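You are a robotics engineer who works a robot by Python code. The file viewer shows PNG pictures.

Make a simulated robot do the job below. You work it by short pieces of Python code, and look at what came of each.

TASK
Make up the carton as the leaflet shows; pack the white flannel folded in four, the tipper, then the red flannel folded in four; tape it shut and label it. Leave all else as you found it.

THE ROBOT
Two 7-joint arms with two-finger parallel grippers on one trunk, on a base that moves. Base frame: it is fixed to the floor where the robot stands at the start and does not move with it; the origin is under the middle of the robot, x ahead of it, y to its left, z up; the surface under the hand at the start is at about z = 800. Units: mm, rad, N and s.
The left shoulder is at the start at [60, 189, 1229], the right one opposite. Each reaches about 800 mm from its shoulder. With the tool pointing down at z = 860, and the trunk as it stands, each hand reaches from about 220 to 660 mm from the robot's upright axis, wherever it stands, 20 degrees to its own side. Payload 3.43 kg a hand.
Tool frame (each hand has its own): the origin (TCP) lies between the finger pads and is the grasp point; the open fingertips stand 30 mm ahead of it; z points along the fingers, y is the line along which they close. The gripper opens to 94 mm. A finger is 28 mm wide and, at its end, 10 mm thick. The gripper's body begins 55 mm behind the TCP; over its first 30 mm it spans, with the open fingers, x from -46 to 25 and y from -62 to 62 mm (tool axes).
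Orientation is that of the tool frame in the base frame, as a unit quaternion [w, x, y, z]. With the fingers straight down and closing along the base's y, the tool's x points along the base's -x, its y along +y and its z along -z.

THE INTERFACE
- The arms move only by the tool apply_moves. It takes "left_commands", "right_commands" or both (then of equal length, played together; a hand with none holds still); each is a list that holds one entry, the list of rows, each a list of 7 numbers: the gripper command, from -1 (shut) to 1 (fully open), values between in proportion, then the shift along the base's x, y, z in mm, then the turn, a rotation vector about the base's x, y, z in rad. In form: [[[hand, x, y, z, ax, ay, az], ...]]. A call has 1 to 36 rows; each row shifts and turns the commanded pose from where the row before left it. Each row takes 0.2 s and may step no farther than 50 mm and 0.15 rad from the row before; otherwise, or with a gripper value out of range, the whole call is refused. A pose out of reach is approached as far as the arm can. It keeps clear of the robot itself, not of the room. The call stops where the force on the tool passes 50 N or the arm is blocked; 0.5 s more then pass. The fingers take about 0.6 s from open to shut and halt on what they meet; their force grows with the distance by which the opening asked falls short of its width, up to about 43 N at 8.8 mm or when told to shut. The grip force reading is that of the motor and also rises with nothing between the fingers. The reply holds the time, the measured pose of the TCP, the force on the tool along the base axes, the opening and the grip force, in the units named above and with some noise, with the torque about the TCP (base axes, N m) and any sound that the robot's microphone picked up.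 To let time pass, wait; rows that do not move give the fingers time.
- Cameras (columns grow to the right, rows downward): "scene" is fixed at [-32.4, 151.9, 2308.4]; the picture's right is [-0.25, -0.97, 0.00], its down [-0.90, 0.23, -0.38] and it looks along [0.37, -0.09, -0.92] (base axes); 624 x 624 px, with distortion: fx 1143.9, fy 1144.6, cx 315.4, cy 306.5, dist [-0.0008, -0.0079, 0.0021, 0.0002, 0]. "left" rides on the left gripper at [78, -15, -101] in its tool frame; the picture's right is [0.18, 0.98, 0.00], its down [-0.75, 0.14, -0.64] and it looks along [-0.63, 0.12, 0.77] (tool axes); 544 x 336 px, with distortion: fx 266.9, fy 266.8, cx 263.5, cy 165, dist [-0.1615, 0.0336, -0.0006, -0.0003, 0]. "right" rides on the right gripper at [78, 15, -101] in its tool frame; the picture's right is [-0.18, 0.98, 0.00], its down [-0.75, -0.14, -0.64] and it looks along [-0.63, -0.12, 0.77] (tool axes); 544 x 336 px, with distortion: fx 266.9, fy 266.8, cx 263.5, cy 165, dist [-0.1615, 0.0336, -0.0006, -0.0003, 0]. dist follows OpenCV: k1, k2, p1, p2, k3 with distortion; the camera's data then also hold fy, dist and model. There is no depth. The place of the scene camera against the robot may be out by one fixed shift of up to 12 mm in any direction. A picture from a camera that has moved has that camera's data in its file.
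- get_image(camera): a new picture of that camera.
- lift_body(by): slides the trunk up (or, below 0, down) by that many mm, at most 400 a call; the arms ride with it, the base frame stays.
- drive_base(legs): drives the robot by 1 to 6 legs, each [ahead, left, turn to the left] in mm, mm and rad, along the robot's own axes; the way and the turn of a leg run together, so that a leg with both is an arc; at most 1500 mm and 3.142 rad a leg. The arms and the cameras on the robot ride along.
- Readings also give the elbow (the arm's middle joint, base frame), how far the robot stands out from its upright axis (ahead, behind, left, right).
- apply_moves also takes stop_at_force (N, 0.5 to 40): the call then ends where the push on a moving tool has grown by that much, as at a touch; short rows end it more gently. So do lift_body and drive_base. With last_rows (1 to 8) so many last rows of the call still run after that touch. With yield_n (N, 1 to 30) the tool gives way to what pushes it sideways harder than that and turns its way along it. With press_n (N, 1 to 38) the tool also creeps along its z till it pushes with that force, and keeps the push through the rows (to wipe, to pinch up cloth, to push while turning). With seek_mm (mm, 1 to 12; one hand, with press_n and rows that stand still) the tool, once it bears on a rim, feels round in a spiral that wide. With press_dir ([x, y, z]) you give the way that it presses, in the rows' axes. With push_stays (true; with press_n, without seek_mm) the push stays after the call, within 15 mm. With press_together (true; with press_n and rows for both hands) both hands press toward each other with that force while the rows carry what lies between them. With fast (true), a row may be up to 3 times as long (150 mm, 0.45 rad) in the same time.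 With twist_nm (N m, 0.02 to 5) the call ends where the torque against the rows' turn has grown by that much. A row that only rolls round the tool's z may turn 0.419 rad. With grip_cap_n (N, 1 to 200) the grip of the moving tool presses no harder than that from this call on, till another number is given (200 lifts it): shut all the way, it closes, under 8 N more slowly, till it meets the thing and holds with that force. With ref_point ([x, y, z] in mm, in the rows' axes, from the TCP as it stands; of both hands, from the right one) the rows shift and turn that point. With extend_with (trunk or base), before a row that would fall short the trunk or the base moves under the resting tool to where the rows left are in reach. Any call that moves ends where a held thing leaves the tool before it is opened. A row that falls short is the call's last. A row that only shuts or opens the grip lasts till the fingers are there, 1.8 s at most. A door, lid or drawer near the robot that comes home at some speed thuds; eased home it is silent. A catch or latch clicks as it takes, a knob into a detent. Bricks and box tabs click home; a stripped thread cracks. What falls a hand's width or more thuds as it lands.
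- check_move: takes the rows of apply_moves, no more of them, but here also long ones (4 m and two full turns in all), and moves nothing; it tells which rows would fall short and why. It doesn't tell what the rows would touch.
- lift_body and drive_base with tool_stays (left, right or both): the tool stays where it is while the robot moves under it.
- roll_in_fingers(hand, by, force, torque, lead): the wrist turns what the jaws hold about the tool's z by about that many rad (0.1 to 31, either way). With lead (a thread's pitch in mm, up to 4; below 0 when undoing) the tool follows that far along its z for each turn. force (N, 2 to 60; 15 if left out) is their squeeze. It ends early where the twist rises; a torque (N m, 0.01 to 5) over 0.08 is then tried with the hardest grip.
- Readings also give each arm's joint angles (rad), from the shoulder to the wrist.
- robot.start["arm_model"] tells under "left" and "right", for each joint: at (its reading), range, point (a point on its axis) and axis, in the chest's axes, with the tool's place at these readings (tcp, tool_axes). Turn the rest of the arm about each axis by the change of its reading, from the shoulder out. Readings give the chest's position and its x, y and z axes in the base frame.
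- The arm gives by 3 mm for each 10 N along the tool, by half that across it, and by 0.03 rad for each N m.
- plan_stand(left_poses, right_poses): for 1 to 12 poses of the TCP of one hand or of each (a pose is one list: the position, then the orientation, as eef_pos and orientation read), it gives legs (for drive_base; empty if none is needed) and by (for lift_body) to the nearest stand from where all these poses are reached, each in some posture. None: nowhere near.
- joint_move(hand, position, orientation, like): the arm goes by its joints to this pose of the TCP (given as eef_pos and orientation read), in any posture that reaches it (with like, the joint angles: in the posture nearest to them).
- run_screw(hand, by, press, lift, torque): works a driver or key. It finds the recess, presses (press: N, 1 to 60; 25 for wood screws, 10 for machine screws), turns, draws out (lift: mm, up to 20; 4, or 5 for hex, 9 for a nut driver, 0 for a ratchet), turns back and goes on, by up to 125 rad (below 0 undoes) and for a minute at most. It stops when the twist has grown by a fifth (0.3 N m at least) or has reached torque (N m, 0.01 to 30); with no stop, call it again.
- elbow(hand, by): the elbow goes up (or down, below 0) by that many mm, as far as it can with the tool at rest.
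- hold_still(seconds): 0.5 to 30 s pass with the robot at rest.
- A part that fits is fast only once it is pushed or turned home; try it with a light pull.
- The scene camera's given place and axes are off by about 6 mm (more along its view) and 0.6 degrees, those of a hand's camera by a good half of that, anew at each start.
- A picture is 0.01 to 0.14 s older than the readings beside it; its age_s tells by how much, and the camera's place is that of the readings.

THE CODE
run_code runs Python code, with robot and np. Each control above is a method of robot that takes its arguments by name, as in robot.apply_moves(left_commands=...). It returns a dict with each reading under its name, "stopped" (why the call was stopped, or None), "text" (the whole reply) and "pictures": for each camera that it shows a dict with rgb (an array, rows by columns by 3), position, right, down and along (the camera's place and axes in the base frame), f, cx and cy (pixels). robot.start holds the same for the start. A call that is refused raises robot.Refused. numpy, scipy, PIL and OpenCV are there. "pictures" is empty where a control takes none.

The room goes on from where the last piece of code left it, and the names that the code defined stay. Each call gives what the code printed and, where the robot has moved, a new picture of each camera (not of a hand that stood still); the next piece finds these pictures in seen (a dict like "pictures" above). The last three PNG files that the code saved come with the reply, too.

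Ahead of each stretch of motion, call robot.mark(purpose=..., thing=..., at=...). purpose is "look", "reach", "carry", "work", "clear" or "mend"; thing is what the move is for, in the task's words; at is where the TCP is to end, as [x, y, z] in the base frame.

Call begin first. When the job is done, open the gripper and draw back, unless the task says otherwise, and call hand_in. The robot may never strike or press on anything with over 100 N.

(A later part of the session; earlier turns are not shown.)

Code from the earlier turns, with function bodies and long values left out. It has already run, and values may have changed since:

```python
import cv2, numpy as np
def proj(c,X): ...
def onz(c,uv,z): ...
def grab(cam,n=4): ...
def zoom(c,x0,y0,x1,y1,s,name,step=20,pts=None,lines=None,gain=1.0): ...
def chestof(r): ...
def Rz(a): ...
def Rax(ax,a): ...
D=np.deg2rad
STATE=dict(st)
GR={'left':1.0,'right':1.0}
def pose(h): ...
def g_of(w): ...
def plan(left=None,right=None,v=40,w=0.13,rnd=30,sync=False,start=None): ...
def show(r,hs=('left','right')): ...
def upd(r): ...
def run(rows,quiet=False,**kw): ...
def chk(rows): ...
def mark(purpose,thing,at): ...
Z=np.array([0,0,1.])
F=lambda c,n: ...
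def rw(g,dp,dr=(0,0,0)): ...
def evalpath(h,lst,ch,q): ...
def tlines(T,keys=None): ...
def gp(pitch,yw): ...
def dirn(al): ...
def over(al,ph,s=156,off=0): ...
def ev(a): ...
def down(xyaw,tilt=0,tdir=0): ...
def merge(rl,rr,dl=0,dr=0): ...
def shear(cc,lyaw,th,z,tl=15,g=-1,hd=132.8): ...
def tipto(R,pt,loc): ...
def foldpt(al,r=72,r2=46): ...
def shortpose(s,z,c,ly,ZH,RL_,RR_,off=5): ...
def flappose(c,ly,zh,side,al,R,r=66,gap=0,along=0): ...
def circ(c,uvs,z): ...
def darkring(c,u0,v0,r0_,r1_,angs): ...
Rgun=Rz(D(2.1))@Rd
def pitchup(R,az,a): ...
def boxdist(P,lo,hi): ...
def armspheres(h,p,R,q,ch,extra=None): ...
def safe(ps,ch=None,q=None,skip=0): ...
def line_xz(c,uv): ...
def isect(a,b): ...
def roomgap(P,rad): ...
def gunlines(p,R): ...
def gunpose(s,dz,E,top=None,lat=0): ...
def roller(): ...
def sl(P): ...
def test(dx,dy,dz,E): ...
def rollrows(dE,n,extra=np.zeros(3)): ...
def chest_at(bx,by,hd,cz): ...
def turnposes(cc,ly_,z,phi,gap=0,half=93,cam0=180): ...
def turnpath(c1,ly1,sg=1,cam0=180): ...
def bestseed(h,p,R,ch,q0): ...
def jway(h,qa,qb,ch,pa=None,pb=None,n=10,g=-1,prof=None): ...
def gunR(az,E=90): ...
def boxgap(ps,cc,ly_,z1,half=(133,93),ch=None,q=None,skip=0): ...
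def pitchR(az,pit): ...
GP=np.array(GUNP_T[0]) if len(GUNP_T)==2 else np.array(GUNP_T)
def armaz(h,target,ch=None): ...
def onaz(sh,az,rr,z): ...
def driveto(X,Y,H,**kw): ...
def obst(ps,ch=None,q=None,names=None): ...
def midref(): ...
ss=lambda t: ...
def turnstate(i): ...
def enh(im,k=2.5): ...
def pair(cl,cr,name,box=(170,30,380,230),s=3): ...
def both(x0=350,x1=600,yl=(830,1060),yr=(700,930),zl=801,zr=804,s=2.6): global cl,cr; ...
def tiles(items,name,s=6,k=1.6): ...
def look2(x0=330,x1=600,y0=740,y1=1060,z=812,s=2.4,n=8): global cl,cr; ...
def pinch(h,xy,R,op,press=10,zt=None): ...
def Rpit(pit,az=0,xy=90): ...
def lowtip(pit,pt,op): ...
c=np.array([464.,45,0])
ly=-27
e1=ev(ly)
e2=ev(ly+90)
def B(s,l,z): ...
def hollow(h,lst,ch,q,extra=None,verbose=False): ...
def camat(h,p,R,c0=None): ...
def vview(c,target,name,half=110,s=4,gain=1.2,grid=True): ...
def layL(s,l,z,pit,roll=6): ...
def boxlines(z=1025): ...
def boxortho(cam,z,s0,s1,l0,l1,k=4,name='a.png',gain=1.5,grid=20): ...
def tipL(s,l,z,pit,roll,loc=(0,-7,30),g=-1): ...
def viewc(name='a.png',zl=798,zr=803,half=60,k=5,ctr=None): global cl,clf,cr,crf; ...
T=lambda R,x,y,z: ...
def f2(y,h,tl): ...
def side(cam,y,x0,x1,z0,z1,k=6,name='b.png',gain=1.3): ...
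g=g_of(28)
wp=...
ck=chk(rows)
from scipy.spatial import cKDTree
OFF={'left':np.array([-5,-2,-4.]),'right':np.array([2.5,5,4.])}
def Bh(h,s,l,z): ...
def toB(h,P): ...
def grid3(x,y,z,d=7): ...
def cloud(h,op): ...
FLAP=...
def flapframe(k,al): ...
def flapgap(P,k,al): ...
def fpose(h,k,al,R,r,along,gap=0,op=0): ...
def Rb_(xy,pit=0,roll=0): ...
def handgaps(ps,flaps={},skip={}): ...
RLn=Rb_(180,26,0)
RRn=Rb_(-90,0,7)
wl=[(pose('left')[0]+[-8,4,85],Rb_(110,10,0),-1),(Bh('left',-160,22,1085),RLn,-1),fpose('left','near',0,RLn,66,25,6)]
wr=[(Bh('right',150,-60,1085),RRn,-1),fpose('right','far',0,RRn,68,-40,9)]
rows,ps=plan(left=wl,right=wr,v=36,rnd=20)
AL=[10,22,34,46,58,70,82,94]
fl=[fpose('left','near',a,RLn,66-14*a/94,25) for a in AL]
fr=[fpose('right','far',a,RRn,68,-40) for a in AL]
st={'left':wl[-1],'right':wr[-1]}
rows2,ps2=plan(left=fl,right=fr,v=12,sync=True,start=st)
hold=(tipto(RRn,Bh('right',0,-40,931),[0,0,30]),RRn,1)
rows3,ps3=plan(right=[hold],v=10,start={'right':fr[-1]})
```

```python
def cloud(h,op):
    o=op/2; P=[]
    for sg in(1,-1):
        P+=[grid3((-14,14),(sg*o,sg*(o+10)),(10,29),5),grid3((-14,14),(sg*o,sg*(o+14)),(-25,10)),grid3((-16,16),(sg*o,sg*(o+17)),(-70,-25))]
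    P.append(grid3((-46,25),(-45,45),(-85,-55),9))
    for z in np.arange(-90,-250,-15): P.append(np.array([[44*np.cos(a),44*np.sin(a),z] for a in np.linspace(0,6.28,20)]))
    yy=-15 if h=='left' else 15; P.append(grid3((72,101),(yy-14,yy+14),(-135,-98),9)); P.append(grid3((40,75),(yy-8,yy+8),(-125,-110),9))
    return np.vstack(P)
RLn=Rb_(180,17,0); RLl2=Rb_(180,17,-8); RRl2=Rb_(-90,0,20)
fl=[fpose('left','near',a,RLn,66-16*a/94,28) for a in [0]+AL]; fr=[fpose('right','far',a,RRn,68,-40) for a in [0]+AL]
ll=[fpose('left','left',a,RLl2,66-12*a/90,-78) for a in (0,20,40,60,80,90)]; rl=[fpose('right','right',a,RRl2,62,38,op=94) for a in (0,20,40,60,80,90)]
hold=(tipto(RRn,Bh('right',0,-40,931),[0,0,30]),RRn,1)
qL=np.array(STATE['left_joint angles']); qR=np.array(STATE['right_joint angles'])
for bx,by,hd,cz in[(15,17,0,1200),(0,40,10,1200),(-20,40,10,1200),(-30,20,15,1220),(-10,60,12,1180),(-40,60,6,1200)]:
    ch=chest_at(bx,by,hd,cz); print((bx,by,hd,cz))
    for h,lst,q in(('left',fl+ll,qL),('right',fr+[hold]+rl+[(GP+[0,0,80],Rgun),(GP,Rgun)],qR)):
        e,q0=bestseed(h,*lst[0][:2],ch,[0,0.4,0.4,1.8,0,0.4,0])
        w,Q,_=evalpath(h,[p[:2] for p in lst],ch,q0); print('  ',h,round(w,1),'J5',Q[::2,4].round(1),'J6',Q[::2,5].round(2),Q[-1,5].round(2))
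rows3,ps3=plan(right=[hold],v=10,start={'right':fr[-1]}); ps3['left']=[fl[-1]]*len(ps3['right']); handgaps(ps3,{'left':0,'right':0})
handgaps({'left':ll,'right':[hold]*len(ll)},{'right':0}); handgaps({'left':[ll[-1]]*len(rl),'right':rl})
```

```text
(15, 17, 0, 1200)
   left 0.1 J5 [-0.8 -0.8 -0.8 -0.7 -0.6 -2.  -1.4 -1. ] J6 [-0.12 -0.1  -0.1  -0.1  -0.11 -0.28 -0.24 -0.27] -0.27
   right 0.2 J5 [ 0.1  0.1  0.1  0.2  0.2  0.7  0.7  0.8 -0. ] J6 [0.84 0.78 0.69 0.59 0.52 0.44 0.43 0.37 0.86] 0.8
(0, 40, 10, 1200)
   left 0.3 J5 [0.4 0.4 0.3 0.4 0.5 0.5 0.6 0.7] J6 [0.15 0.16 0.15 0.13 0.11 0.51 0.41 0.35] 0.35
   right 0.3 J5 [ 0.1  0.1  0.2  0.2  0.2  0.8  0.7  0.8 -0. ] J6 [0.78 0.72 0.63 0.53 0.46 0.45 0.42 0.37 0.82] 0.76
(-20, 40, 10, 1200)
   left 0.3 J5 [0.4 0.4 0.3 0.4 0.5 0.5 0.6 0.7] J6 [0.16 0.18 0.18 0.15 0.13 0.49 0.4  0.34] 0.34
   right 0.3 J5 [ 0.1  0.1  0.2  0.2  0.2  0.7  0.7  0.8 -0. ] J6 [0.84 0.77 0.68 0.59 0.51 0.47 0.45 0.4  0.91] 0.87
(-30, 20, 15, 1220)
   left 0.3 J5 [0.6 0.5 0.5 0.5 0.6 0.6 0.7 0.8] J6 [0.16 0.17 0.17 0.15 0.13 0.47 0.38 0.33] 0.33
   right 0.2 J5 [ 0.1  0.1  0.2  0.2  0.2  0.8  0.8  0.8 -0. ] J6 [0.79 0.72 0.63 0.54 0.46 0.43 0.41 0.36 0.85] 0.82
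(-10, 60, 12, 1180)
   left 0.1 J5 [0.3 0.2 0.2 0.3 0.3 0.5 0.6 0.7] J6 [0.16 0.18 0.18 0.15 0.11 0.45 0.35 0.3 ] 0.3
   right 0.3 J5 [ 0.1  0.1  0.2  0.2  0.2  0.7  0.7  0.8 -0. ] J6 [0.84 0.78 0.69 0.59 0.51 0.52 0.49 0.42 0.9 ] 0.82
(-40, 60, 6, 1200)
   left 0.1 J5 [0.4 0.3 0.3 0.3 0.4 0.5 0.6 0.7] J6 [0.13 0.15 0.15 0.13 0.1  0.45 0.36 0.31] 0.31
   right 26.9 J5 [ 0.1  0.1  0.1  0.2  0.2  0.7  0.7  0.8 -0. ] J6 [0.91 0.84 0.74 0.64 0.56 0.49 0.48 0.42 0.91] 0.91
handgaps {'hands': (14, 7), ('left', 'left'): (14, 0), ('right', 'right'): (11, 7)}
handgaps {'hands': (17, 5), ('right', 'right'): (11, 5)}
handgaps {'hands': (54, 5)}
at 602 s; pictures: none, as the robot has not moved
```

```python
mark('reach','carton short flaps',fl[0][0])
p,R=pose('left'); bx,by,hd=STATE['robot x, y, heading']
tgt=Bh('left',-165,40,1082); rel=Rz(D(-10))@(tgt-[0,40,0]); p1=Rz(hd)@rel+[bx,by,55]; R1=Rz(hd-D(10))@RLn
rows,ps=plan(left=[(p+[-6,3,95],Rb_(105,9,1),g_of(20)),(p1,R1,-1)],v=36,w=0.14,rnd=30); handgaps(ps,{k:0 for k in FLAP}); ck=chk(rows)
if 'short' not in ck['text']:
    r=run(rows,quiet=True); r=upd(robot.lift_body(by=-55)); r=driveto(0,40,10); show(r)
    cs=grab('scene',6); csf=F(cs,'scene'); boxortho(csf,865,-130,130,-110,110,k=3.5,gain=1.4)
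```

```text
handgaps {'hands': (135, 0)}
12 rows: every row is in reach
base [-1.3, 42.3, 0.174] chest [1.3, 42.0, 1200.1]
t=607.4 stopped: None
  left [ 329.5  156.6 1077.6] z [ 0.26 -0.13 -0.96] F [0.8, 0.5, -0.5] T [-0.07, 0.09, -0.02] open 0.0 33.3 q [-0.39, 0.04, 0.33, 2.28, 0.33, 0.22, -0.56]
  right [ 431.8  -84.4 1067.6] z [ 0.14  0.03 -0.99] F [0.0, -0.1, 0.1] T [0.04, 0.01, 0.01] open 30.0 0.0 q [0.04, 0.2, 0.28, 2.08, 0.03, 0.43, -1.2]
  > stops so far: 1
at 607 s; pictures: scene, right, left, a.png
```

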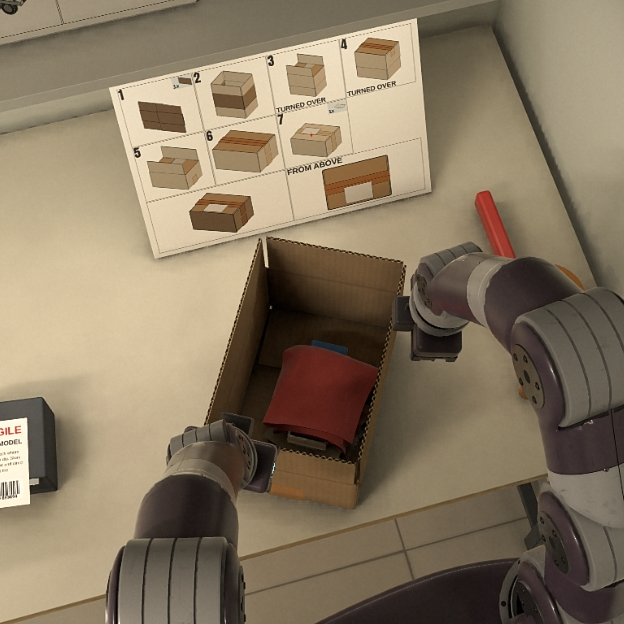

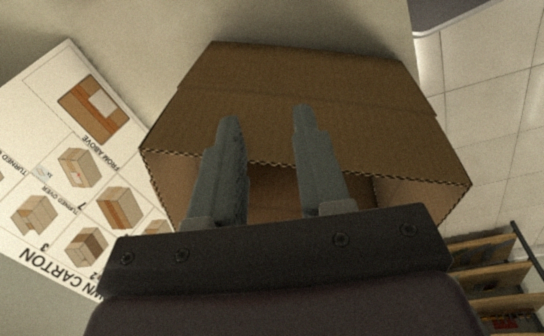

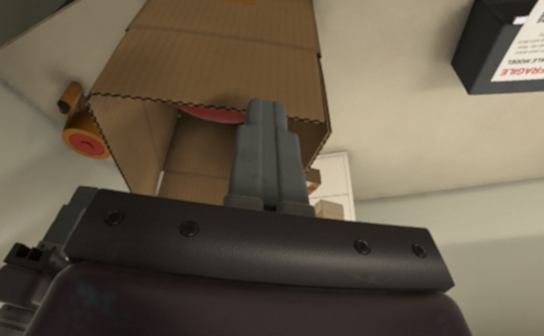

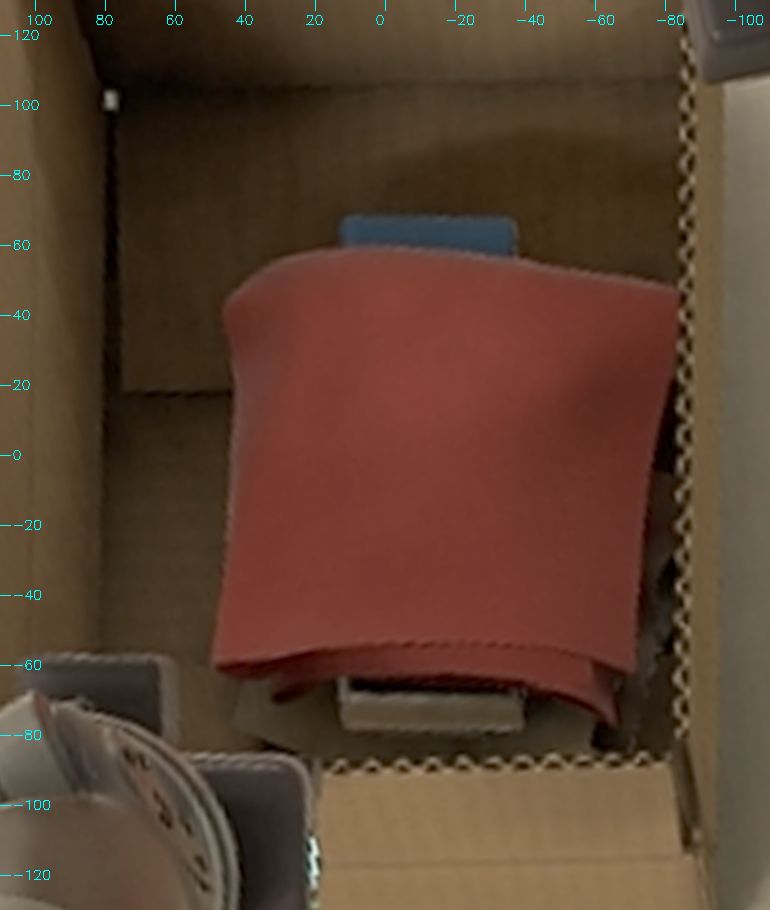

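```python
cl=grab('left',3); cr=grab('right',3); clf=F(cl,'left'); crf=F(cr,'right')
def flaplines(h,als):
    L=[]
    for k,al in als.items():
        h0,dv,no,ax,hw=flapframe(k,al); Q=[Bh(h,*(h0+a*dv+b*ax)) for a,b in((0,-hw),(89.7,-hw),(89.7,hw),(0,hw))]; L+=[(Q[i],Q[(i+1)%4]) for i in range(4)]
    return L
A0={k:0 for k in FLAP}
zoom(clf,60,0,400,220,3,'a.png',lines=flaplines('left',A0),gain=1.3); zoom(crf,120,20,500,240,3,'b.png',lines=flaplines('right',A0),gain=1.3)
```

```text
at 607 s; pictures: a.png, b.png
```

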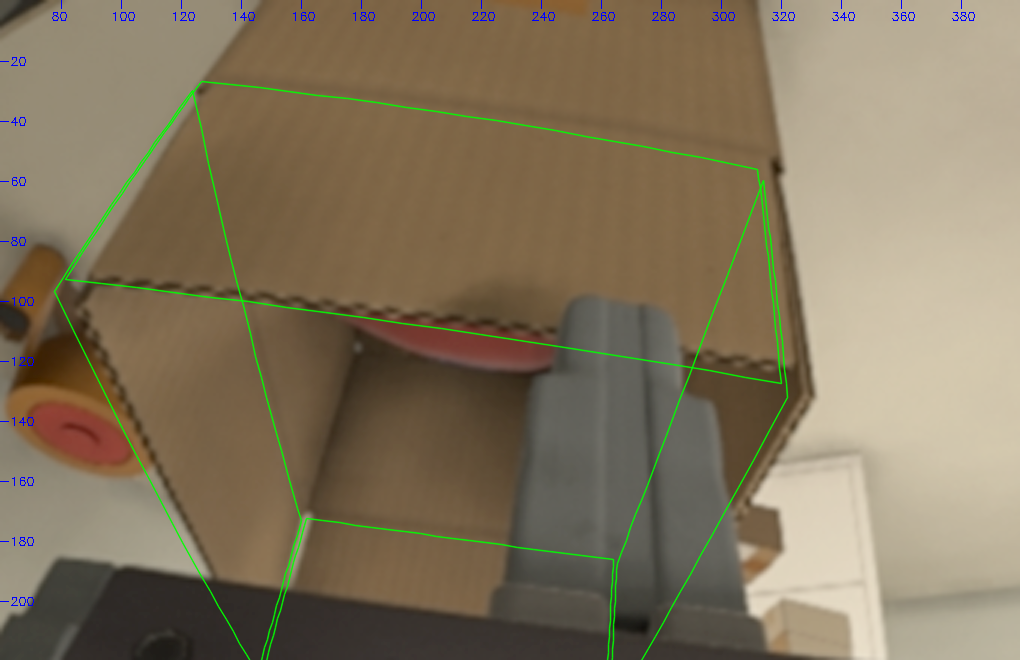

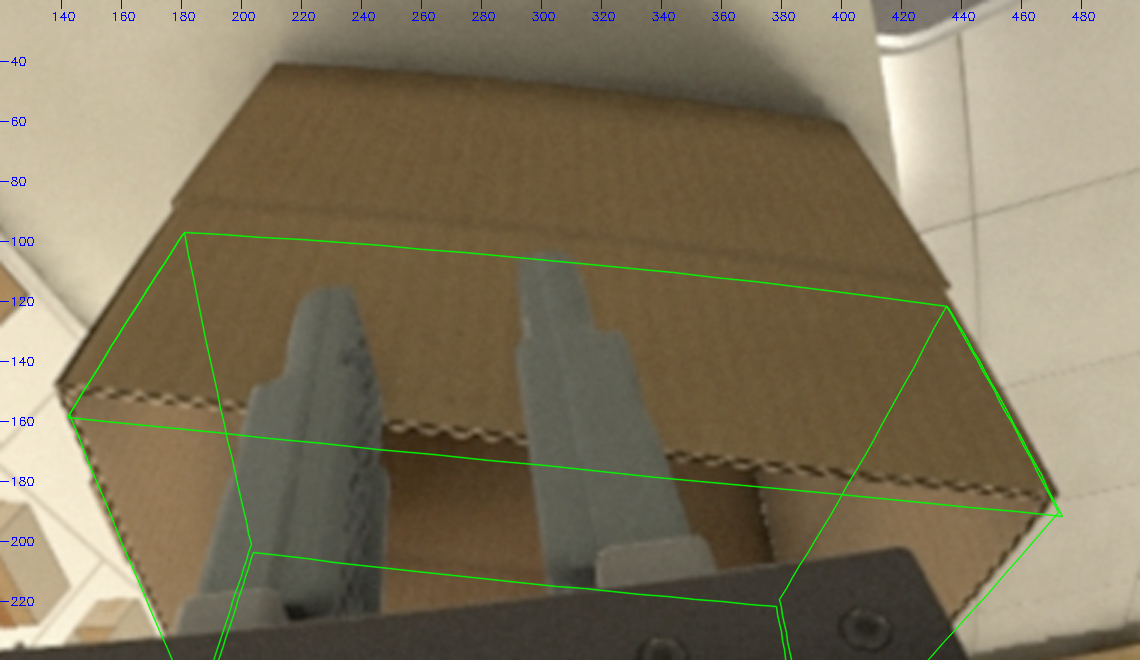

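```python
from scipy.optimize import least_squares
def fitoff(cam,obs):
    f=lambda o:np.concatenate([proj(cam,c+Rz(D(ly+o[3]))@np.array(P,float)+o[0]*e1+o[1]*e2+o[2]*Z)[0]-uv for P,uv in obs])
    s=least_squares(f,np.zeros(4)); print(s.x.round(1),s.fun.round(1)); return s.x
fitoff(crf,[((127,-89,1026),(139,148)),((-127,-89,1026),(472,185)),((130,-90,935),(177,87)),((-130,-90,935),(436,116)),((130,-90,802),(212,41)),((-130,-90,802),(401,60))])
fitoff(clf,[((-129,-86.5,1023),(88,93)),((-129,86.5,1023),(323,124)),((-130,-87,933),(127,28)),((-130,87,933),(317,53)),((127,-87,934),(162,172))]);
```

```text
[ 5.7  0.5  0.5 -0.9] [ 0.4  0.3 -0.3  0.2 -0.2  0.1  0.5 -0.4 -0.4 -0.7 -0.3  0.2]
[-4.1  1.8 -5.7  0.7] [-2.  -0.4 -0.1  1.2  2.5 -1.9 -1.7  0.8  2.8  0.2]
at 607 s; pictures: none, as the robot has not moved
```

```python
OFF={'left':np.array([-4,1,-5.]),'right':np.array([4.5,1.5,2.])}
AL=[0,10,22,34,46,58,70,82,93]
fl=[fpose('left','near',a,RLn,66-16*a/94,28) for a in AL]; fr=[fpose('right','far',a,RRn,68,-40) for a in AL]
wl=[(pose('left')[0]+[2,-6,-20],RLn,-1),fpose('left','near',0,RLn,66,28,5)]
wr=[(Bh('right',150,-60,1075),RRn,-1),fpose('right','far',0,RRn,68,-40,9)]
mark('reach','carton short flaps',wr[-1][0])
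rows,ps=plan(left=wl,right=wr,v=34,rnd=15); handgaps(ps,A0); safe(ps); ck=chk(rows)
if 'short' not in ck['text']:
    r=run(rows)
    mark('work','carton short flaps',fr[-1][0])
    rows,ps=plan(left=fl,right=fr,v=13,sync=True); ck=chk(rows)
    if 'short' not in ck['text'] and not r['stopped']: r=run(rows)
```

```text
handgaps {'hands': (145, 0), ('left', 'near'): (5, 6), ('right', 'right'): (14, 1), ('right', 'far'): (3, 6)}
gaps {('right', 'shelf'): (63, 6)}
7 rows: every row is in reach
t=609.3 stopped: None
  left [ 334.   142.9 1023.7] z [ 0.26 -0.13 -0.96] F [1.0, 0.2, 0.2] T [-0.04, 0.13, -0.02] open 0.0 33.4 q [-0.44, 0.02, 0.66, 2.08, 0.61, 0.1, -0.81]
  right [ 581.   -62.1 1033.3] z [ 0.05  0.11 -0.99] F [-0.1, -0.3, 0.0] T [0.05, 0.0, 0.02] open 0.0 33.2 q [0.07, 0.74, 0.13, 1.42, 0.14, 0.78, -1.09]
  > left joints allow a turn about the tool's z of: [2.618, -5.585]
  > right joints allow a turn about the tool's z of: [4.014, -1.92]
  > stops so far: 1
11 rows: every row is in reach
t=611.7 stopped: None
  left [398.7 110.9 961.8] z [ 0.26 -0.14 -0.95] F [1.9, -2.7, 4.8] T [-0.13, 0.1, -0.01] open 0.0 33.1 q [-0.48, 0.29, 0.78, 1.7, 0.67, 0.09, -0.82]
  right [502.4 -21.8 966.9] z [ 0.05  0.11 -0.99] F [1.5, 2.2, 3.4] T [0.09, 0.03, -0.01] open 0.0 33.4 q [-0.04, 0.64, 0.31, 1.68, 0.22, 0.44, -1.08]
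  > left joints allow a turn about the tool's z of: [2.618, -5.76]
  > right joints allow a turn about the tool's z of: [4.014, -1.92]
  > stops so far: 1
at 612 s; pictures: scene, right, left
```

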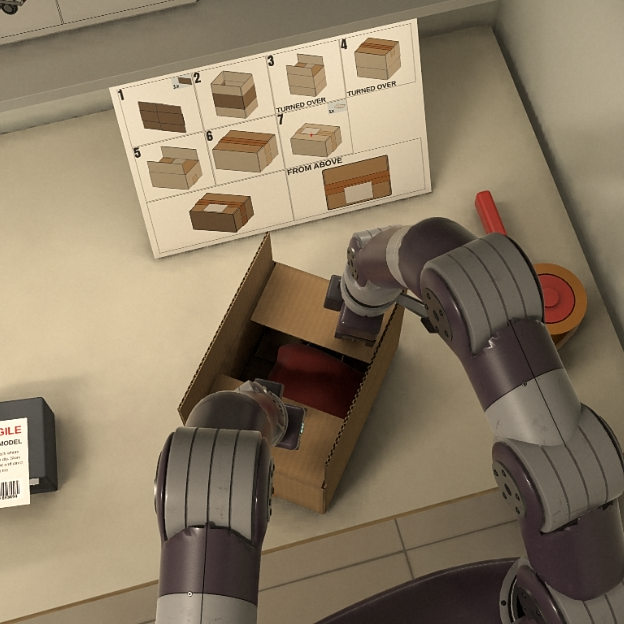

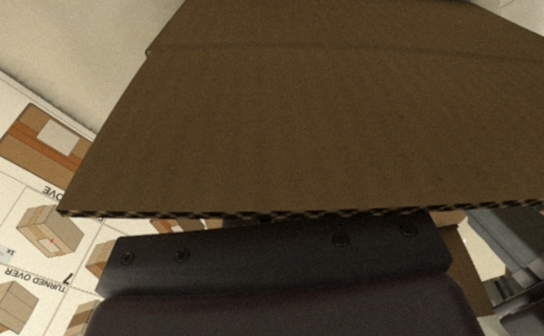

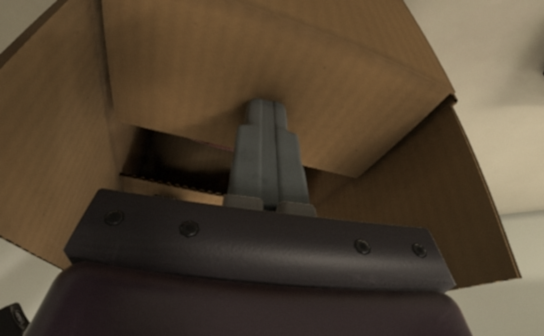

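```python
cs=grab('scene',6); csf=F(cs,'scene'); cl=grab('left',3); cr=grab('right',3); clf=F(cl,'left'); crf=F(cr,'right')
zoom(cs,165,215,425,525,4,'a.png',gain=1.3)
```

```text
at 612 s; pictures: a.png
```

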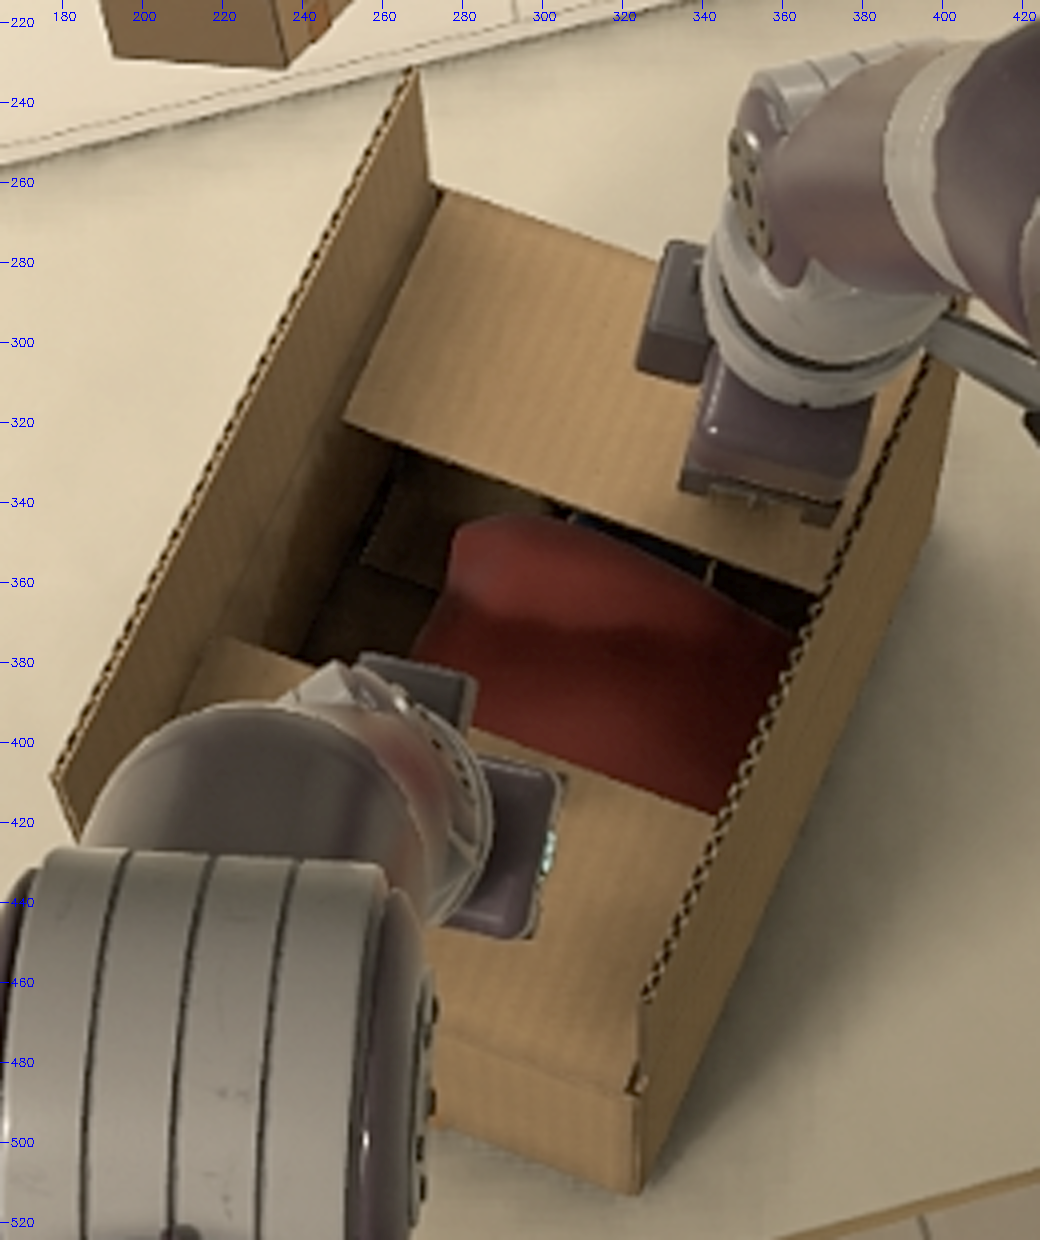

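```python
def fitbox(cam,obs):
    f=lambda o:np.concatenate([proj(cam,np.array([o[0],o[1],0])+Rz(D(o[2]))@np.array(P,float))[0]-uv for P,uv in obs])
    s=least_squares(f,[c[0],c[1],ly]); print(s.x.round(1),s.fun.round(1)); return s.x
o=fitbox(csf,[((127,88.5,1024),(268,231.5)),((-127,88.5,1024),(177.5,408.5)),((-127,-88.5,1024),(326,464.5)),((-131,-91,801),(324.5,513)),((130,86,935),(275,261)),((-130,-87,935),(322,488))])
for uv in[(250,319.5),(369,362.5),(220,373),(343,418.5)]: print(((onz(csf,uv,932)-[o[0],o[1],0])@Rz(D(o[2]))).round(1))
```

```text
[469.6  60.2 -36. ] [ 0.2 -1.   5.6  1.6 -2.8  1.  -1.   0.8 -1.3 -1.1 -1.  -1.3]
[ 40.8  81.7 932. ]
[ 43.4 -82.9 932. ]
[-41.1  87.7 932. ]
[-38.4 -79.6 932. ]
at 612 s; pictures: none, as the robot has not moved
```

```python
c=np.array([469.6,60.2,0]); ly=-36.2; e1=ev(ly); e2=ev(ly+90)
OFF={'left':np.array([-4,0.5,-5.]),'right':np.array([4,2,2.])}
for h in('left','right'): p,R=pose(h); print(h,toB(h,p+30*R[:,2]).round(1))
zoom(clf,0,0,544,300,2,'a.png',lines=flaplines('left',{'near':92,'far':92,'left':0,'right':0}),gain=1.3); zoom(crf,0,0,544,300,2,'b.png',lines=flaplines('right',{'right':0}),gain=1.3)
RRn=Rb_(-90,0,6); RLn=Rb_(180,17,0)
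p,R=pose('right'); t0=toB('right',p+30*R[:,2])[0]
hold=(tipto(RRn,Bh('right',0,-40,932),[0,0,30]),RRn,1)
rows,ps=plan(right=[hold],v=8); handgaps(ps,{'left':0,'right':0}); chk(rows)
```

```text
left [[-74.3  -0.1 938.2]]
right [[ 70.3 -45.2 935.1]]
handgaps {'hands': (2, 8), ('right', 'right'): (0, 0)}
10 rows: every row is in reach
at 612 s; pictures: scene, a.png, b.png
```

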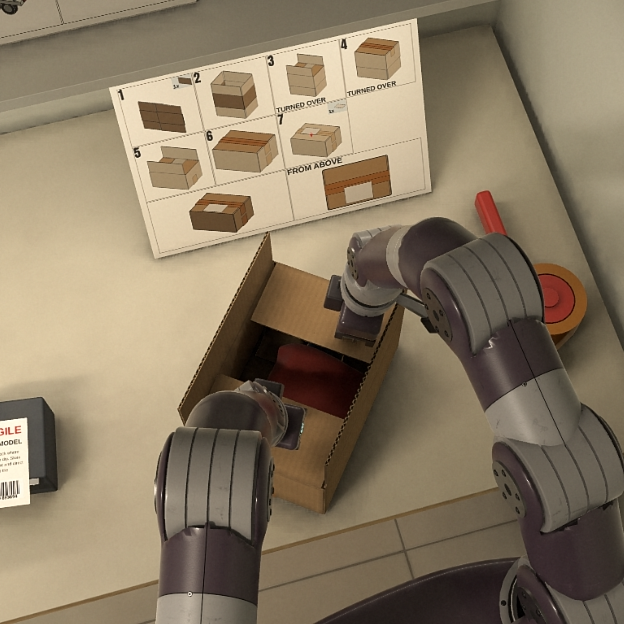

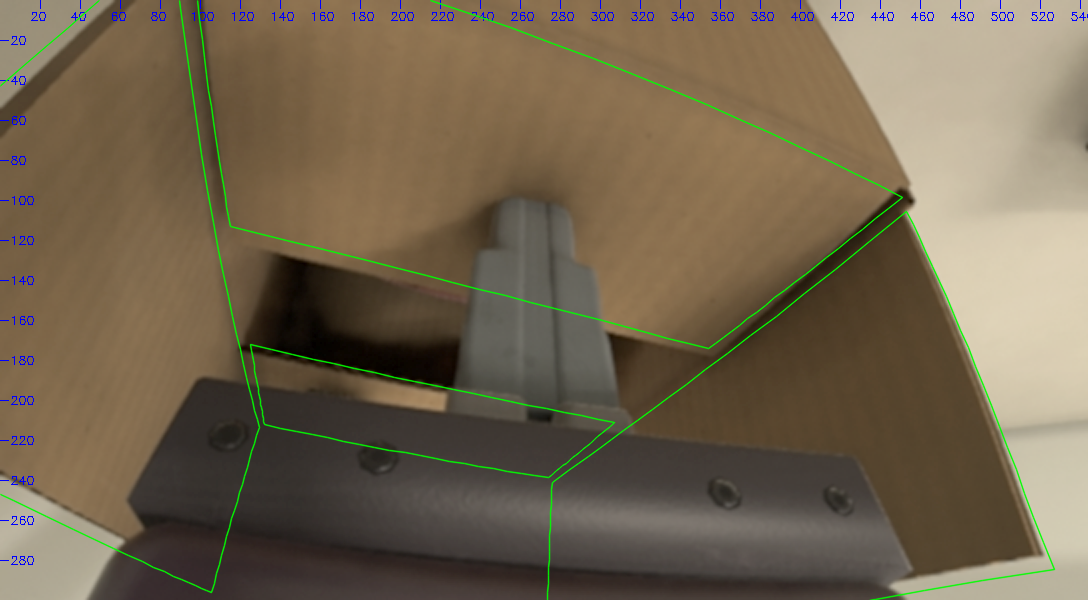

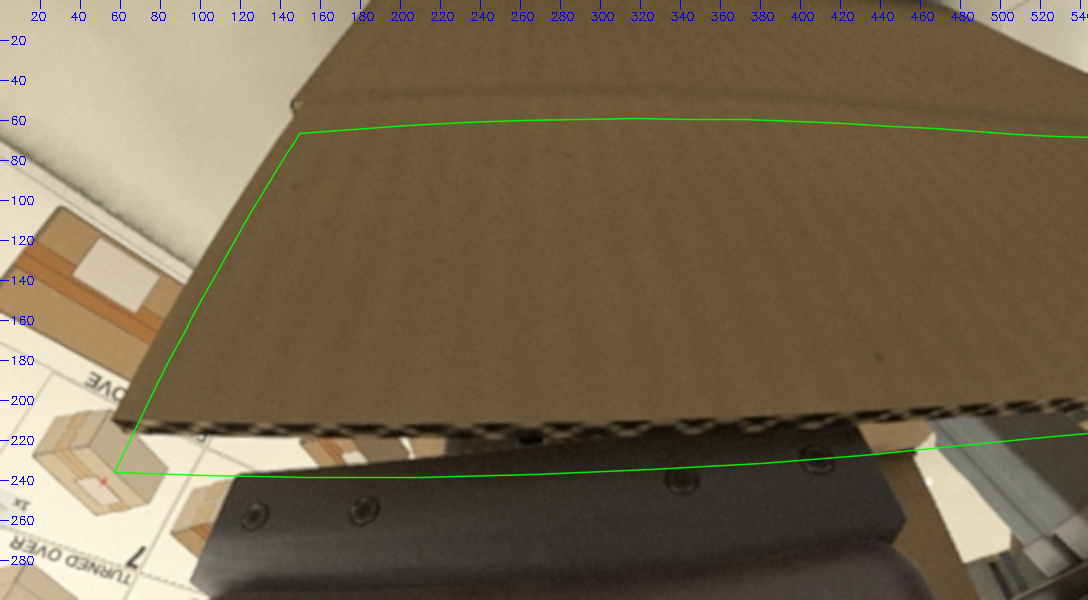

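```python
OFF['right']=np.array([4,-1,2.])
for h in('left','right'): p,R=pose(h); print(h,toB(h,p+30*R[:,2]).round(1))
for pit,rl_ in((17,-12),(20,-14),(22,-16),(20,-20)):
    RL2=Rb_(180,pit,rl_); lp=fpose('left','near',93.5,RL2,54,0)
    hold=(tipto(RRn,Bh('right',0,-42,932),[0,0,30]),RRn,1)
    rows,ps=plan(left=[lp],right=[hold],v=8); print(pit,rl_); handgaps(ps,{'left':0,'right':0})
    w,Q,_=evalpath('left',[p[:2] for p in ps['left']],chestof(STATE),STATE['left_joint angles']); print(Q[-1].round(2), toB('left',lp[0]+30*RL2[:,2]).round(1))
```

```text
left [[-74.3  -0.1 938.2]]
right [[ 70.3 -42.2 935.1]]
17 -12
handgaps {'hands': (10, 9), ('left', 'left'): (22, 9), ('left', 'right'): (36, 0), ('right', 'right'): (2, 0)}
[-0.32  0.23  1.01  1.41  0.81  0.45 -1.19] [[-74.1   0.  937.6]]
20 -14
handgaps {'hands': (15, 9), ('left', 'left'): (18, 9), ('left', 'right'): (36, 0), ('right', 'right'): (2, 0)}
[-0.29  0.15  1.15  1.33  0.91  0.48 -1.29] [[-74.1  -0.  938.4]]
22 -16
handgaps {'hands': (18, 9), ('left', 'left'): (15, 9), ('left', 'right'): (36, 0), ('right', 'right'): (2, 0)}
[-0.26  0.12  1.22  1.28  0.97  0.52 -1.35] [[-74.1  -0.  939. ]]
20 -20
handgaps {'hands': (15, 9), ('left', 'left'): (7, 9), ('left', 'right'): (36, 0), ('right', 'right'): (2, 0)}
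[-0.24  0.21  1.12  1.29  0.93  0.6  -1.31] [[-74.1  -0.  939.1]]
at 612 s; pictures: none, as the robot has not moved
```

```python
RL2=Rb_(180,20,-14); lp=fpose('left','near',96.5,RL2,54,0)
hold1=(tipto(RRn,Bh('right',0,-42,935),[0,0,30]),RRn,1)
mark('work','carton short flaps',hold1[0])
rows,ps=plan(left=[lp],right=[hold1],v=9,w=0.05); n=len(rows['right'])
for i,rw_ in enumerate(rows['right']): rw_[0]=g_of(min(94,14+80*i/(n-2.5)))
nl=6; rl_,_=plan(left=[lp],v=9,w=0.06); rows=merge(rl_['left'],rows['right'],0,0); ck=chk(rows)
if 'short' not in ck['text']:
    r=run(rows); cl=grab('left',3); zoom(cl,60,40,420,240,3,'a.png',gain=1.3)
```

```text
9 rows: every row is in reach
t=613.9 stopped: None
  left [400.9 119.3 957.5] z [ 0.14 -0.38 -0.91] F [-0.9, 0.8, 4.0] T [-0.22, 0.14, -0.07] open 0.0 34.1 q [-0.29, 0.14, 1.16, 1.33, 0.91, 0.48, -1.29]
  right [444.9  19.9 965.8] z [ 0.07  0.08 -0.99] F [1.6, -0.8, 2.1] T [-0.04, -0.06, 0.04] open 94.0 0.2 q [-0.21, 0.55, 0.36, 1.84, 0.16, 0.3, -0.7]
  > left joints allow a turn about the tool's z of: [1.92, -4.887]
  > right joints allow a turn about the tool's z of: [3.665, -2.269]
  > stops so far: 1
at 614 s; pictures: scene, right, left, a.png
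```

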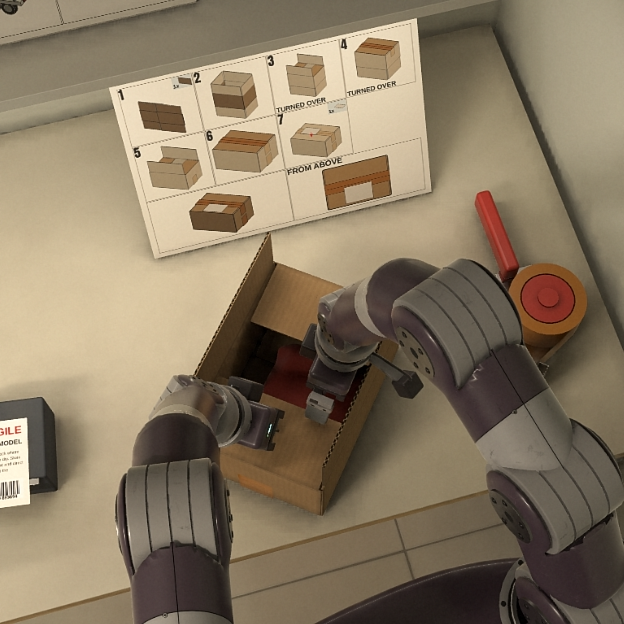

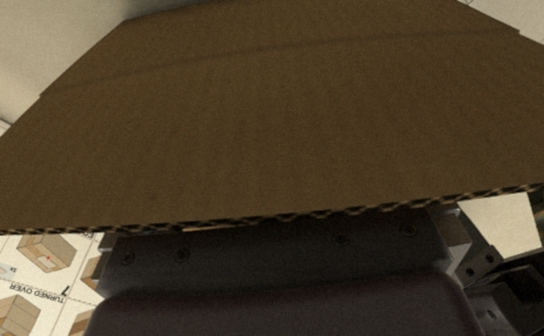

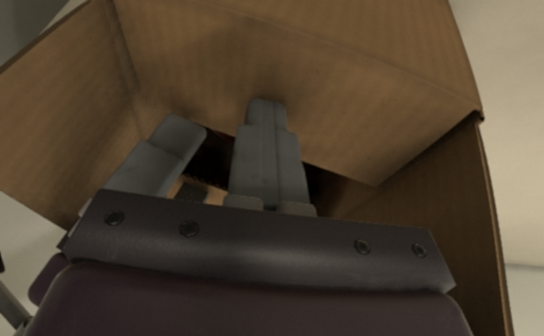

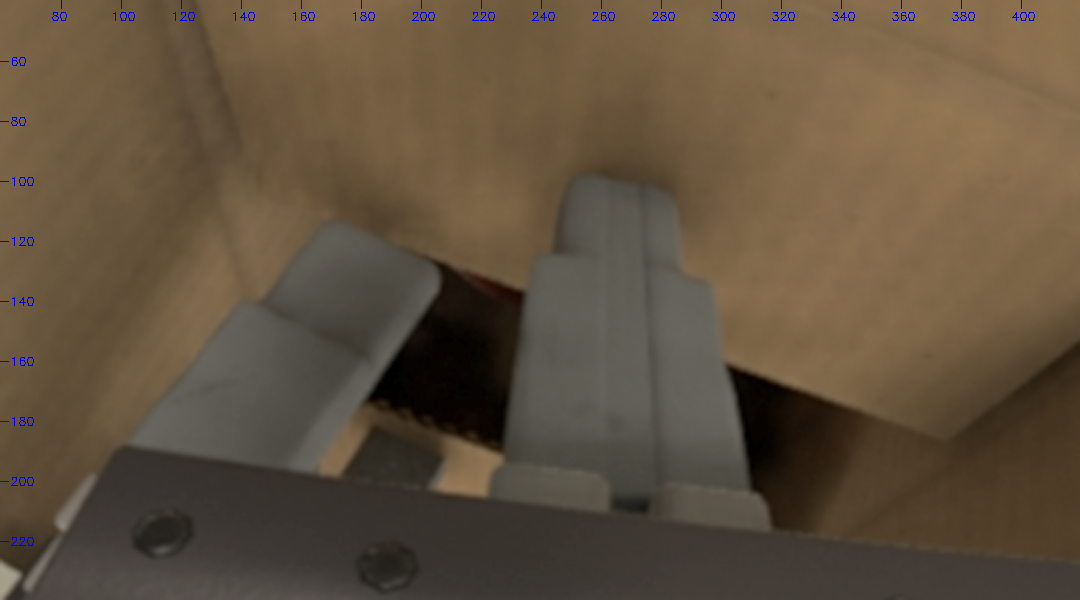

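```python
rows={'right':[rw(1,[0,0,-2.5]),rw(1,[0,0,-2.5]),rw(1,[0,0,0]),rw(1,[0,0,0]),rw(1,[0,0,0])],'left':[rw(-1,[0,0,0]),rw(-1,[0,0,0]),rw(-1,[0,0,4]),rw(-1,[0,0,6]),rw(-1,[0,0,6])]}
r=run(rows); cl=grab('left',3); clf=F(cl,'left'); zoom(clf,60,40,420,240,3,'a.png',gain=1.3,lines=flaplines('left',{'near':93,'far':93}))
```

```text
t=615.3 stopped: None
  right [445.1  20.  961.4] z [ 0.07  0.08 -0.99] F [1.2, -1.1, 4.3] T [-0.03, 0.01, 0.06] open 94.0 0.1 q [-0.21, 0.56, 0.36, 1.84, 0.17, 0.3, -0.72]
  left [400.2 120.2 972.4] z [ 0.14 -0.38 -0.91] F [0.9, 1.2, -0.5] T [-0.18, 0.11, -0.07] open 0.0 33.3 q [-0.29, 0.11, 1.13, 1.37, 0.88, 0.49, -1.25]
  > left joints allow a turn about the tool's z of: [1.92, -4.712]
  > right joints allow a turn about the tool's z of: [3.665, -2.269]
  > stops so far: 1
at 615 s; pictures: scene, right, left, a.png
```

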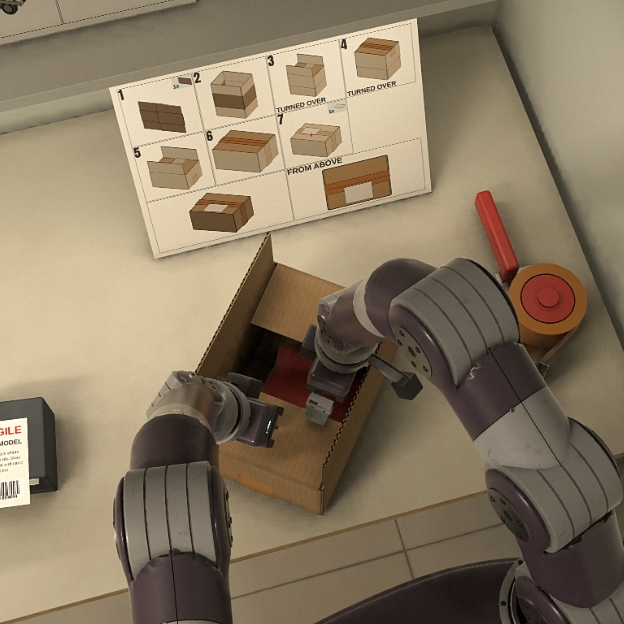

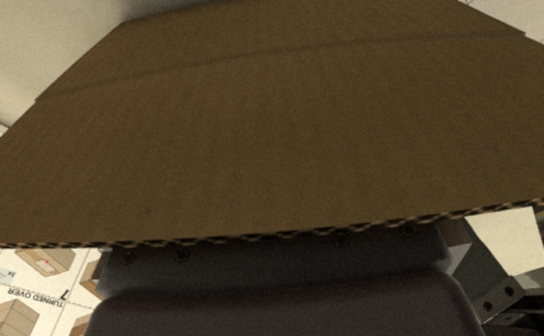

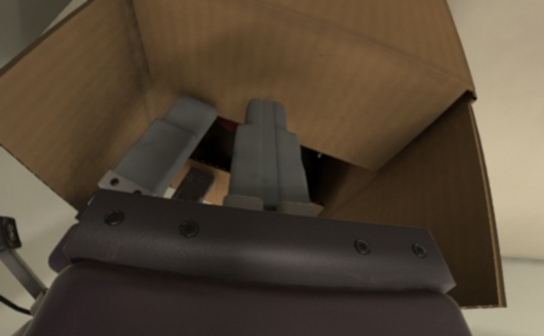

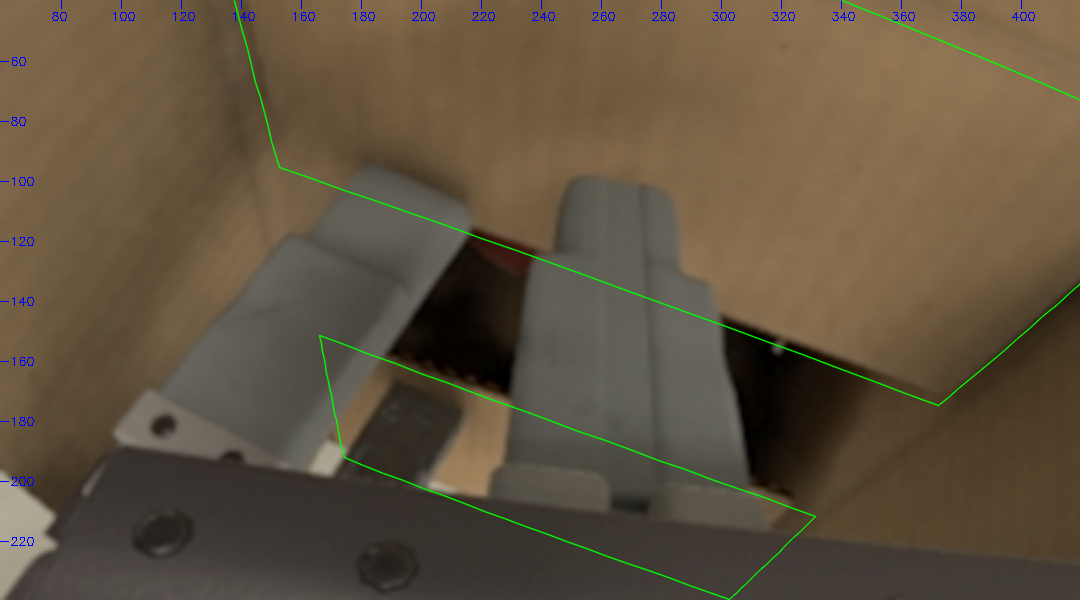

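```python
RL3=Rb_(180,20,-9); RL3a=Rb_(180,16,-14)
ll=[fpose('left','left',a,Rb_(180,16+4*a/88,-14+5*a/88),58-8*a/88,-68) for a in (0,12,25,38,50,62,74,82,87)]
p,R=pose('left')
wl=[(p+[-6,8,70],Rb_(180,18,-10),-1),(Bh('left',-80,50,1078),RL3a,-1),(Bh('left',-78,108,1074),RL3a,-1),fpose('left','left',0,RL3a,58,-68,5)]
rows,ps=plan(left=wl,v=30,rnd=18); handgaps(ps,{'left':0,'right':0}); safe(ps); ck=chk(rows)
rows2,ps2=plan(left=ll,v=12,start={'left':wl[-1]}); handgaps(ps2,{'right':0}); obst(ps,names=['disp'])
w,Q,_=evalpath('left',[p[:2] for p in ps['left']+ps2['left']],chestof(STATE),STATE['left_joint angles']); print(w,Q[::3,4].round(1),Q[::3,5].round(2))
```

```text
handgaps {'hands': (25, 0), ('left', 'left'): (3, 7)}
gaps {'arms': (13, 2)}
9 rows: every row is in reach
handgaps {'hands': (20, 8)}
obst {}
0.22692644050759941 [0.8 0.6 0.5 0.5 0.6 0.7] [0.5  0.68 0.84 0.76 0.63 0.5 ]
at 615 s; pictures: scene
```

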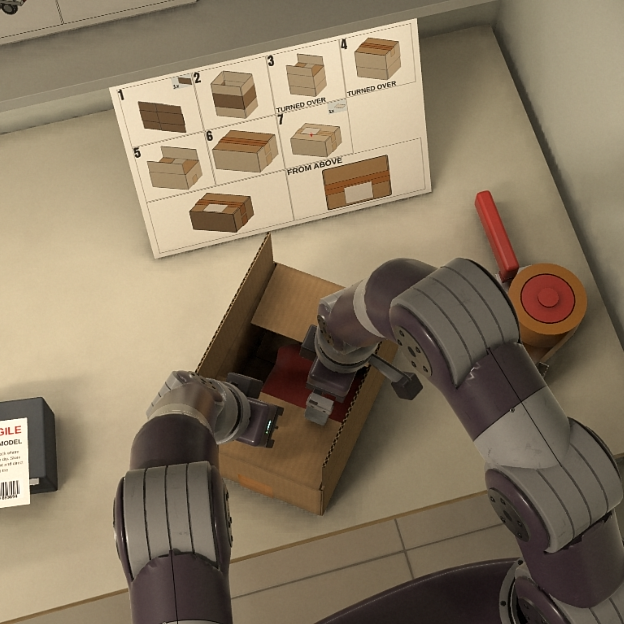

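```python
wl=[(p+[-6,8,70],Rb_(180,18,-10),-1),(Bh('left',-80,50,1082),RL3a,-1),(Bh('left',-78,122,1078),RL3a,-1),fpose('left','left',0,RL3a,58,-68,6)]
mark('reach','carton long flaps',wl[-1][0])
rows,ps=plan(left=wl,v=30,rnd=16); handgaps(ps,{'left':0,'right':0}); ck=chk(rows)
if 'short' not in ck['text']:
    r=run(rows); mark('work','carton long flaps',ll[-1][0])
    rows,ps=plan(left=ll,v=12); ck=chk(rows)
    if 'short' not in ck['text'] and not r['stopped']: r=run(rows); show(r,['right'])
```

```text
handgaps {'hands': (25, 0), ('left', 'left'): (5, 9)}
10 rows: every row is in reach
t=617.8 stopped: None
  left [ 471.2  197.7 1017.3] z [ 0.09 -0.35 -0.93] F [0.8, 1.0, -0.2] T [-0.14, 0.1, -0.04] open 0.0 33.1 q [-0.1, 0.36, 0.79, 1.23, 0.54, 0.77, -1.06]
  > left joints allow a turn about the tool's z of: [2.094, -4.014]
  > stops so far: 1
9 rows: every row is in reach
t=619.9 stopped: None
  left [428.6 143.2 971.4] z [ 0.18 -0.33 -0.93] F [-0.5, -1.7, 7.6] T [-0.29, 0.16, -0.05] open 0.0 32.6 q [-0.25, 0.2, 1.04, 1.35, 0.79, 0.45, -1.23]
  > left joints allow a turn about the tool's z of: [2.094, -4.712]
  > stops so far: 1
t=619.9 stopped: None
  right [443.7  19.7 961.6] z [ 0.06  0.08 -0.99] F [-1.1, 0.6, 4.4] T [-0.01, 0.07, 0.05] open 94.0 0.1 q [-0.21, 0.56, 0.36, 1.84, 0.18, 0.3, -0.72]
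  > left joints allow a turn about the tool's z of: [2.094, -4.712]
  > stops so far: 1
at 620 s; pictures: scene, left
```

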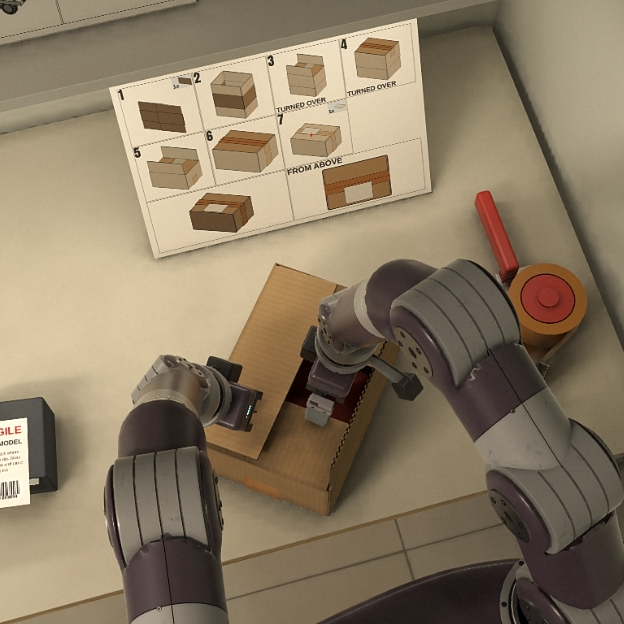

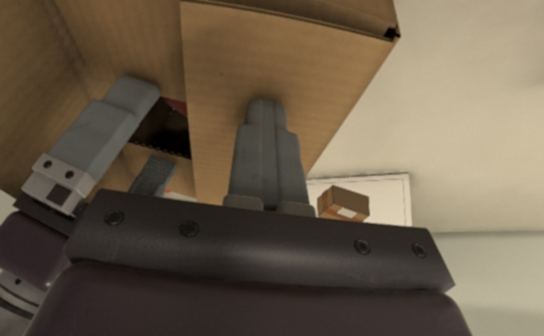

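```python
cs=grab('scene',6); csf=F(cs,'scene'); zoom(cs,185,245,425,525,4,'a.png',gain=1.3)
```

```text
at 620 s; pictures: a.png
```

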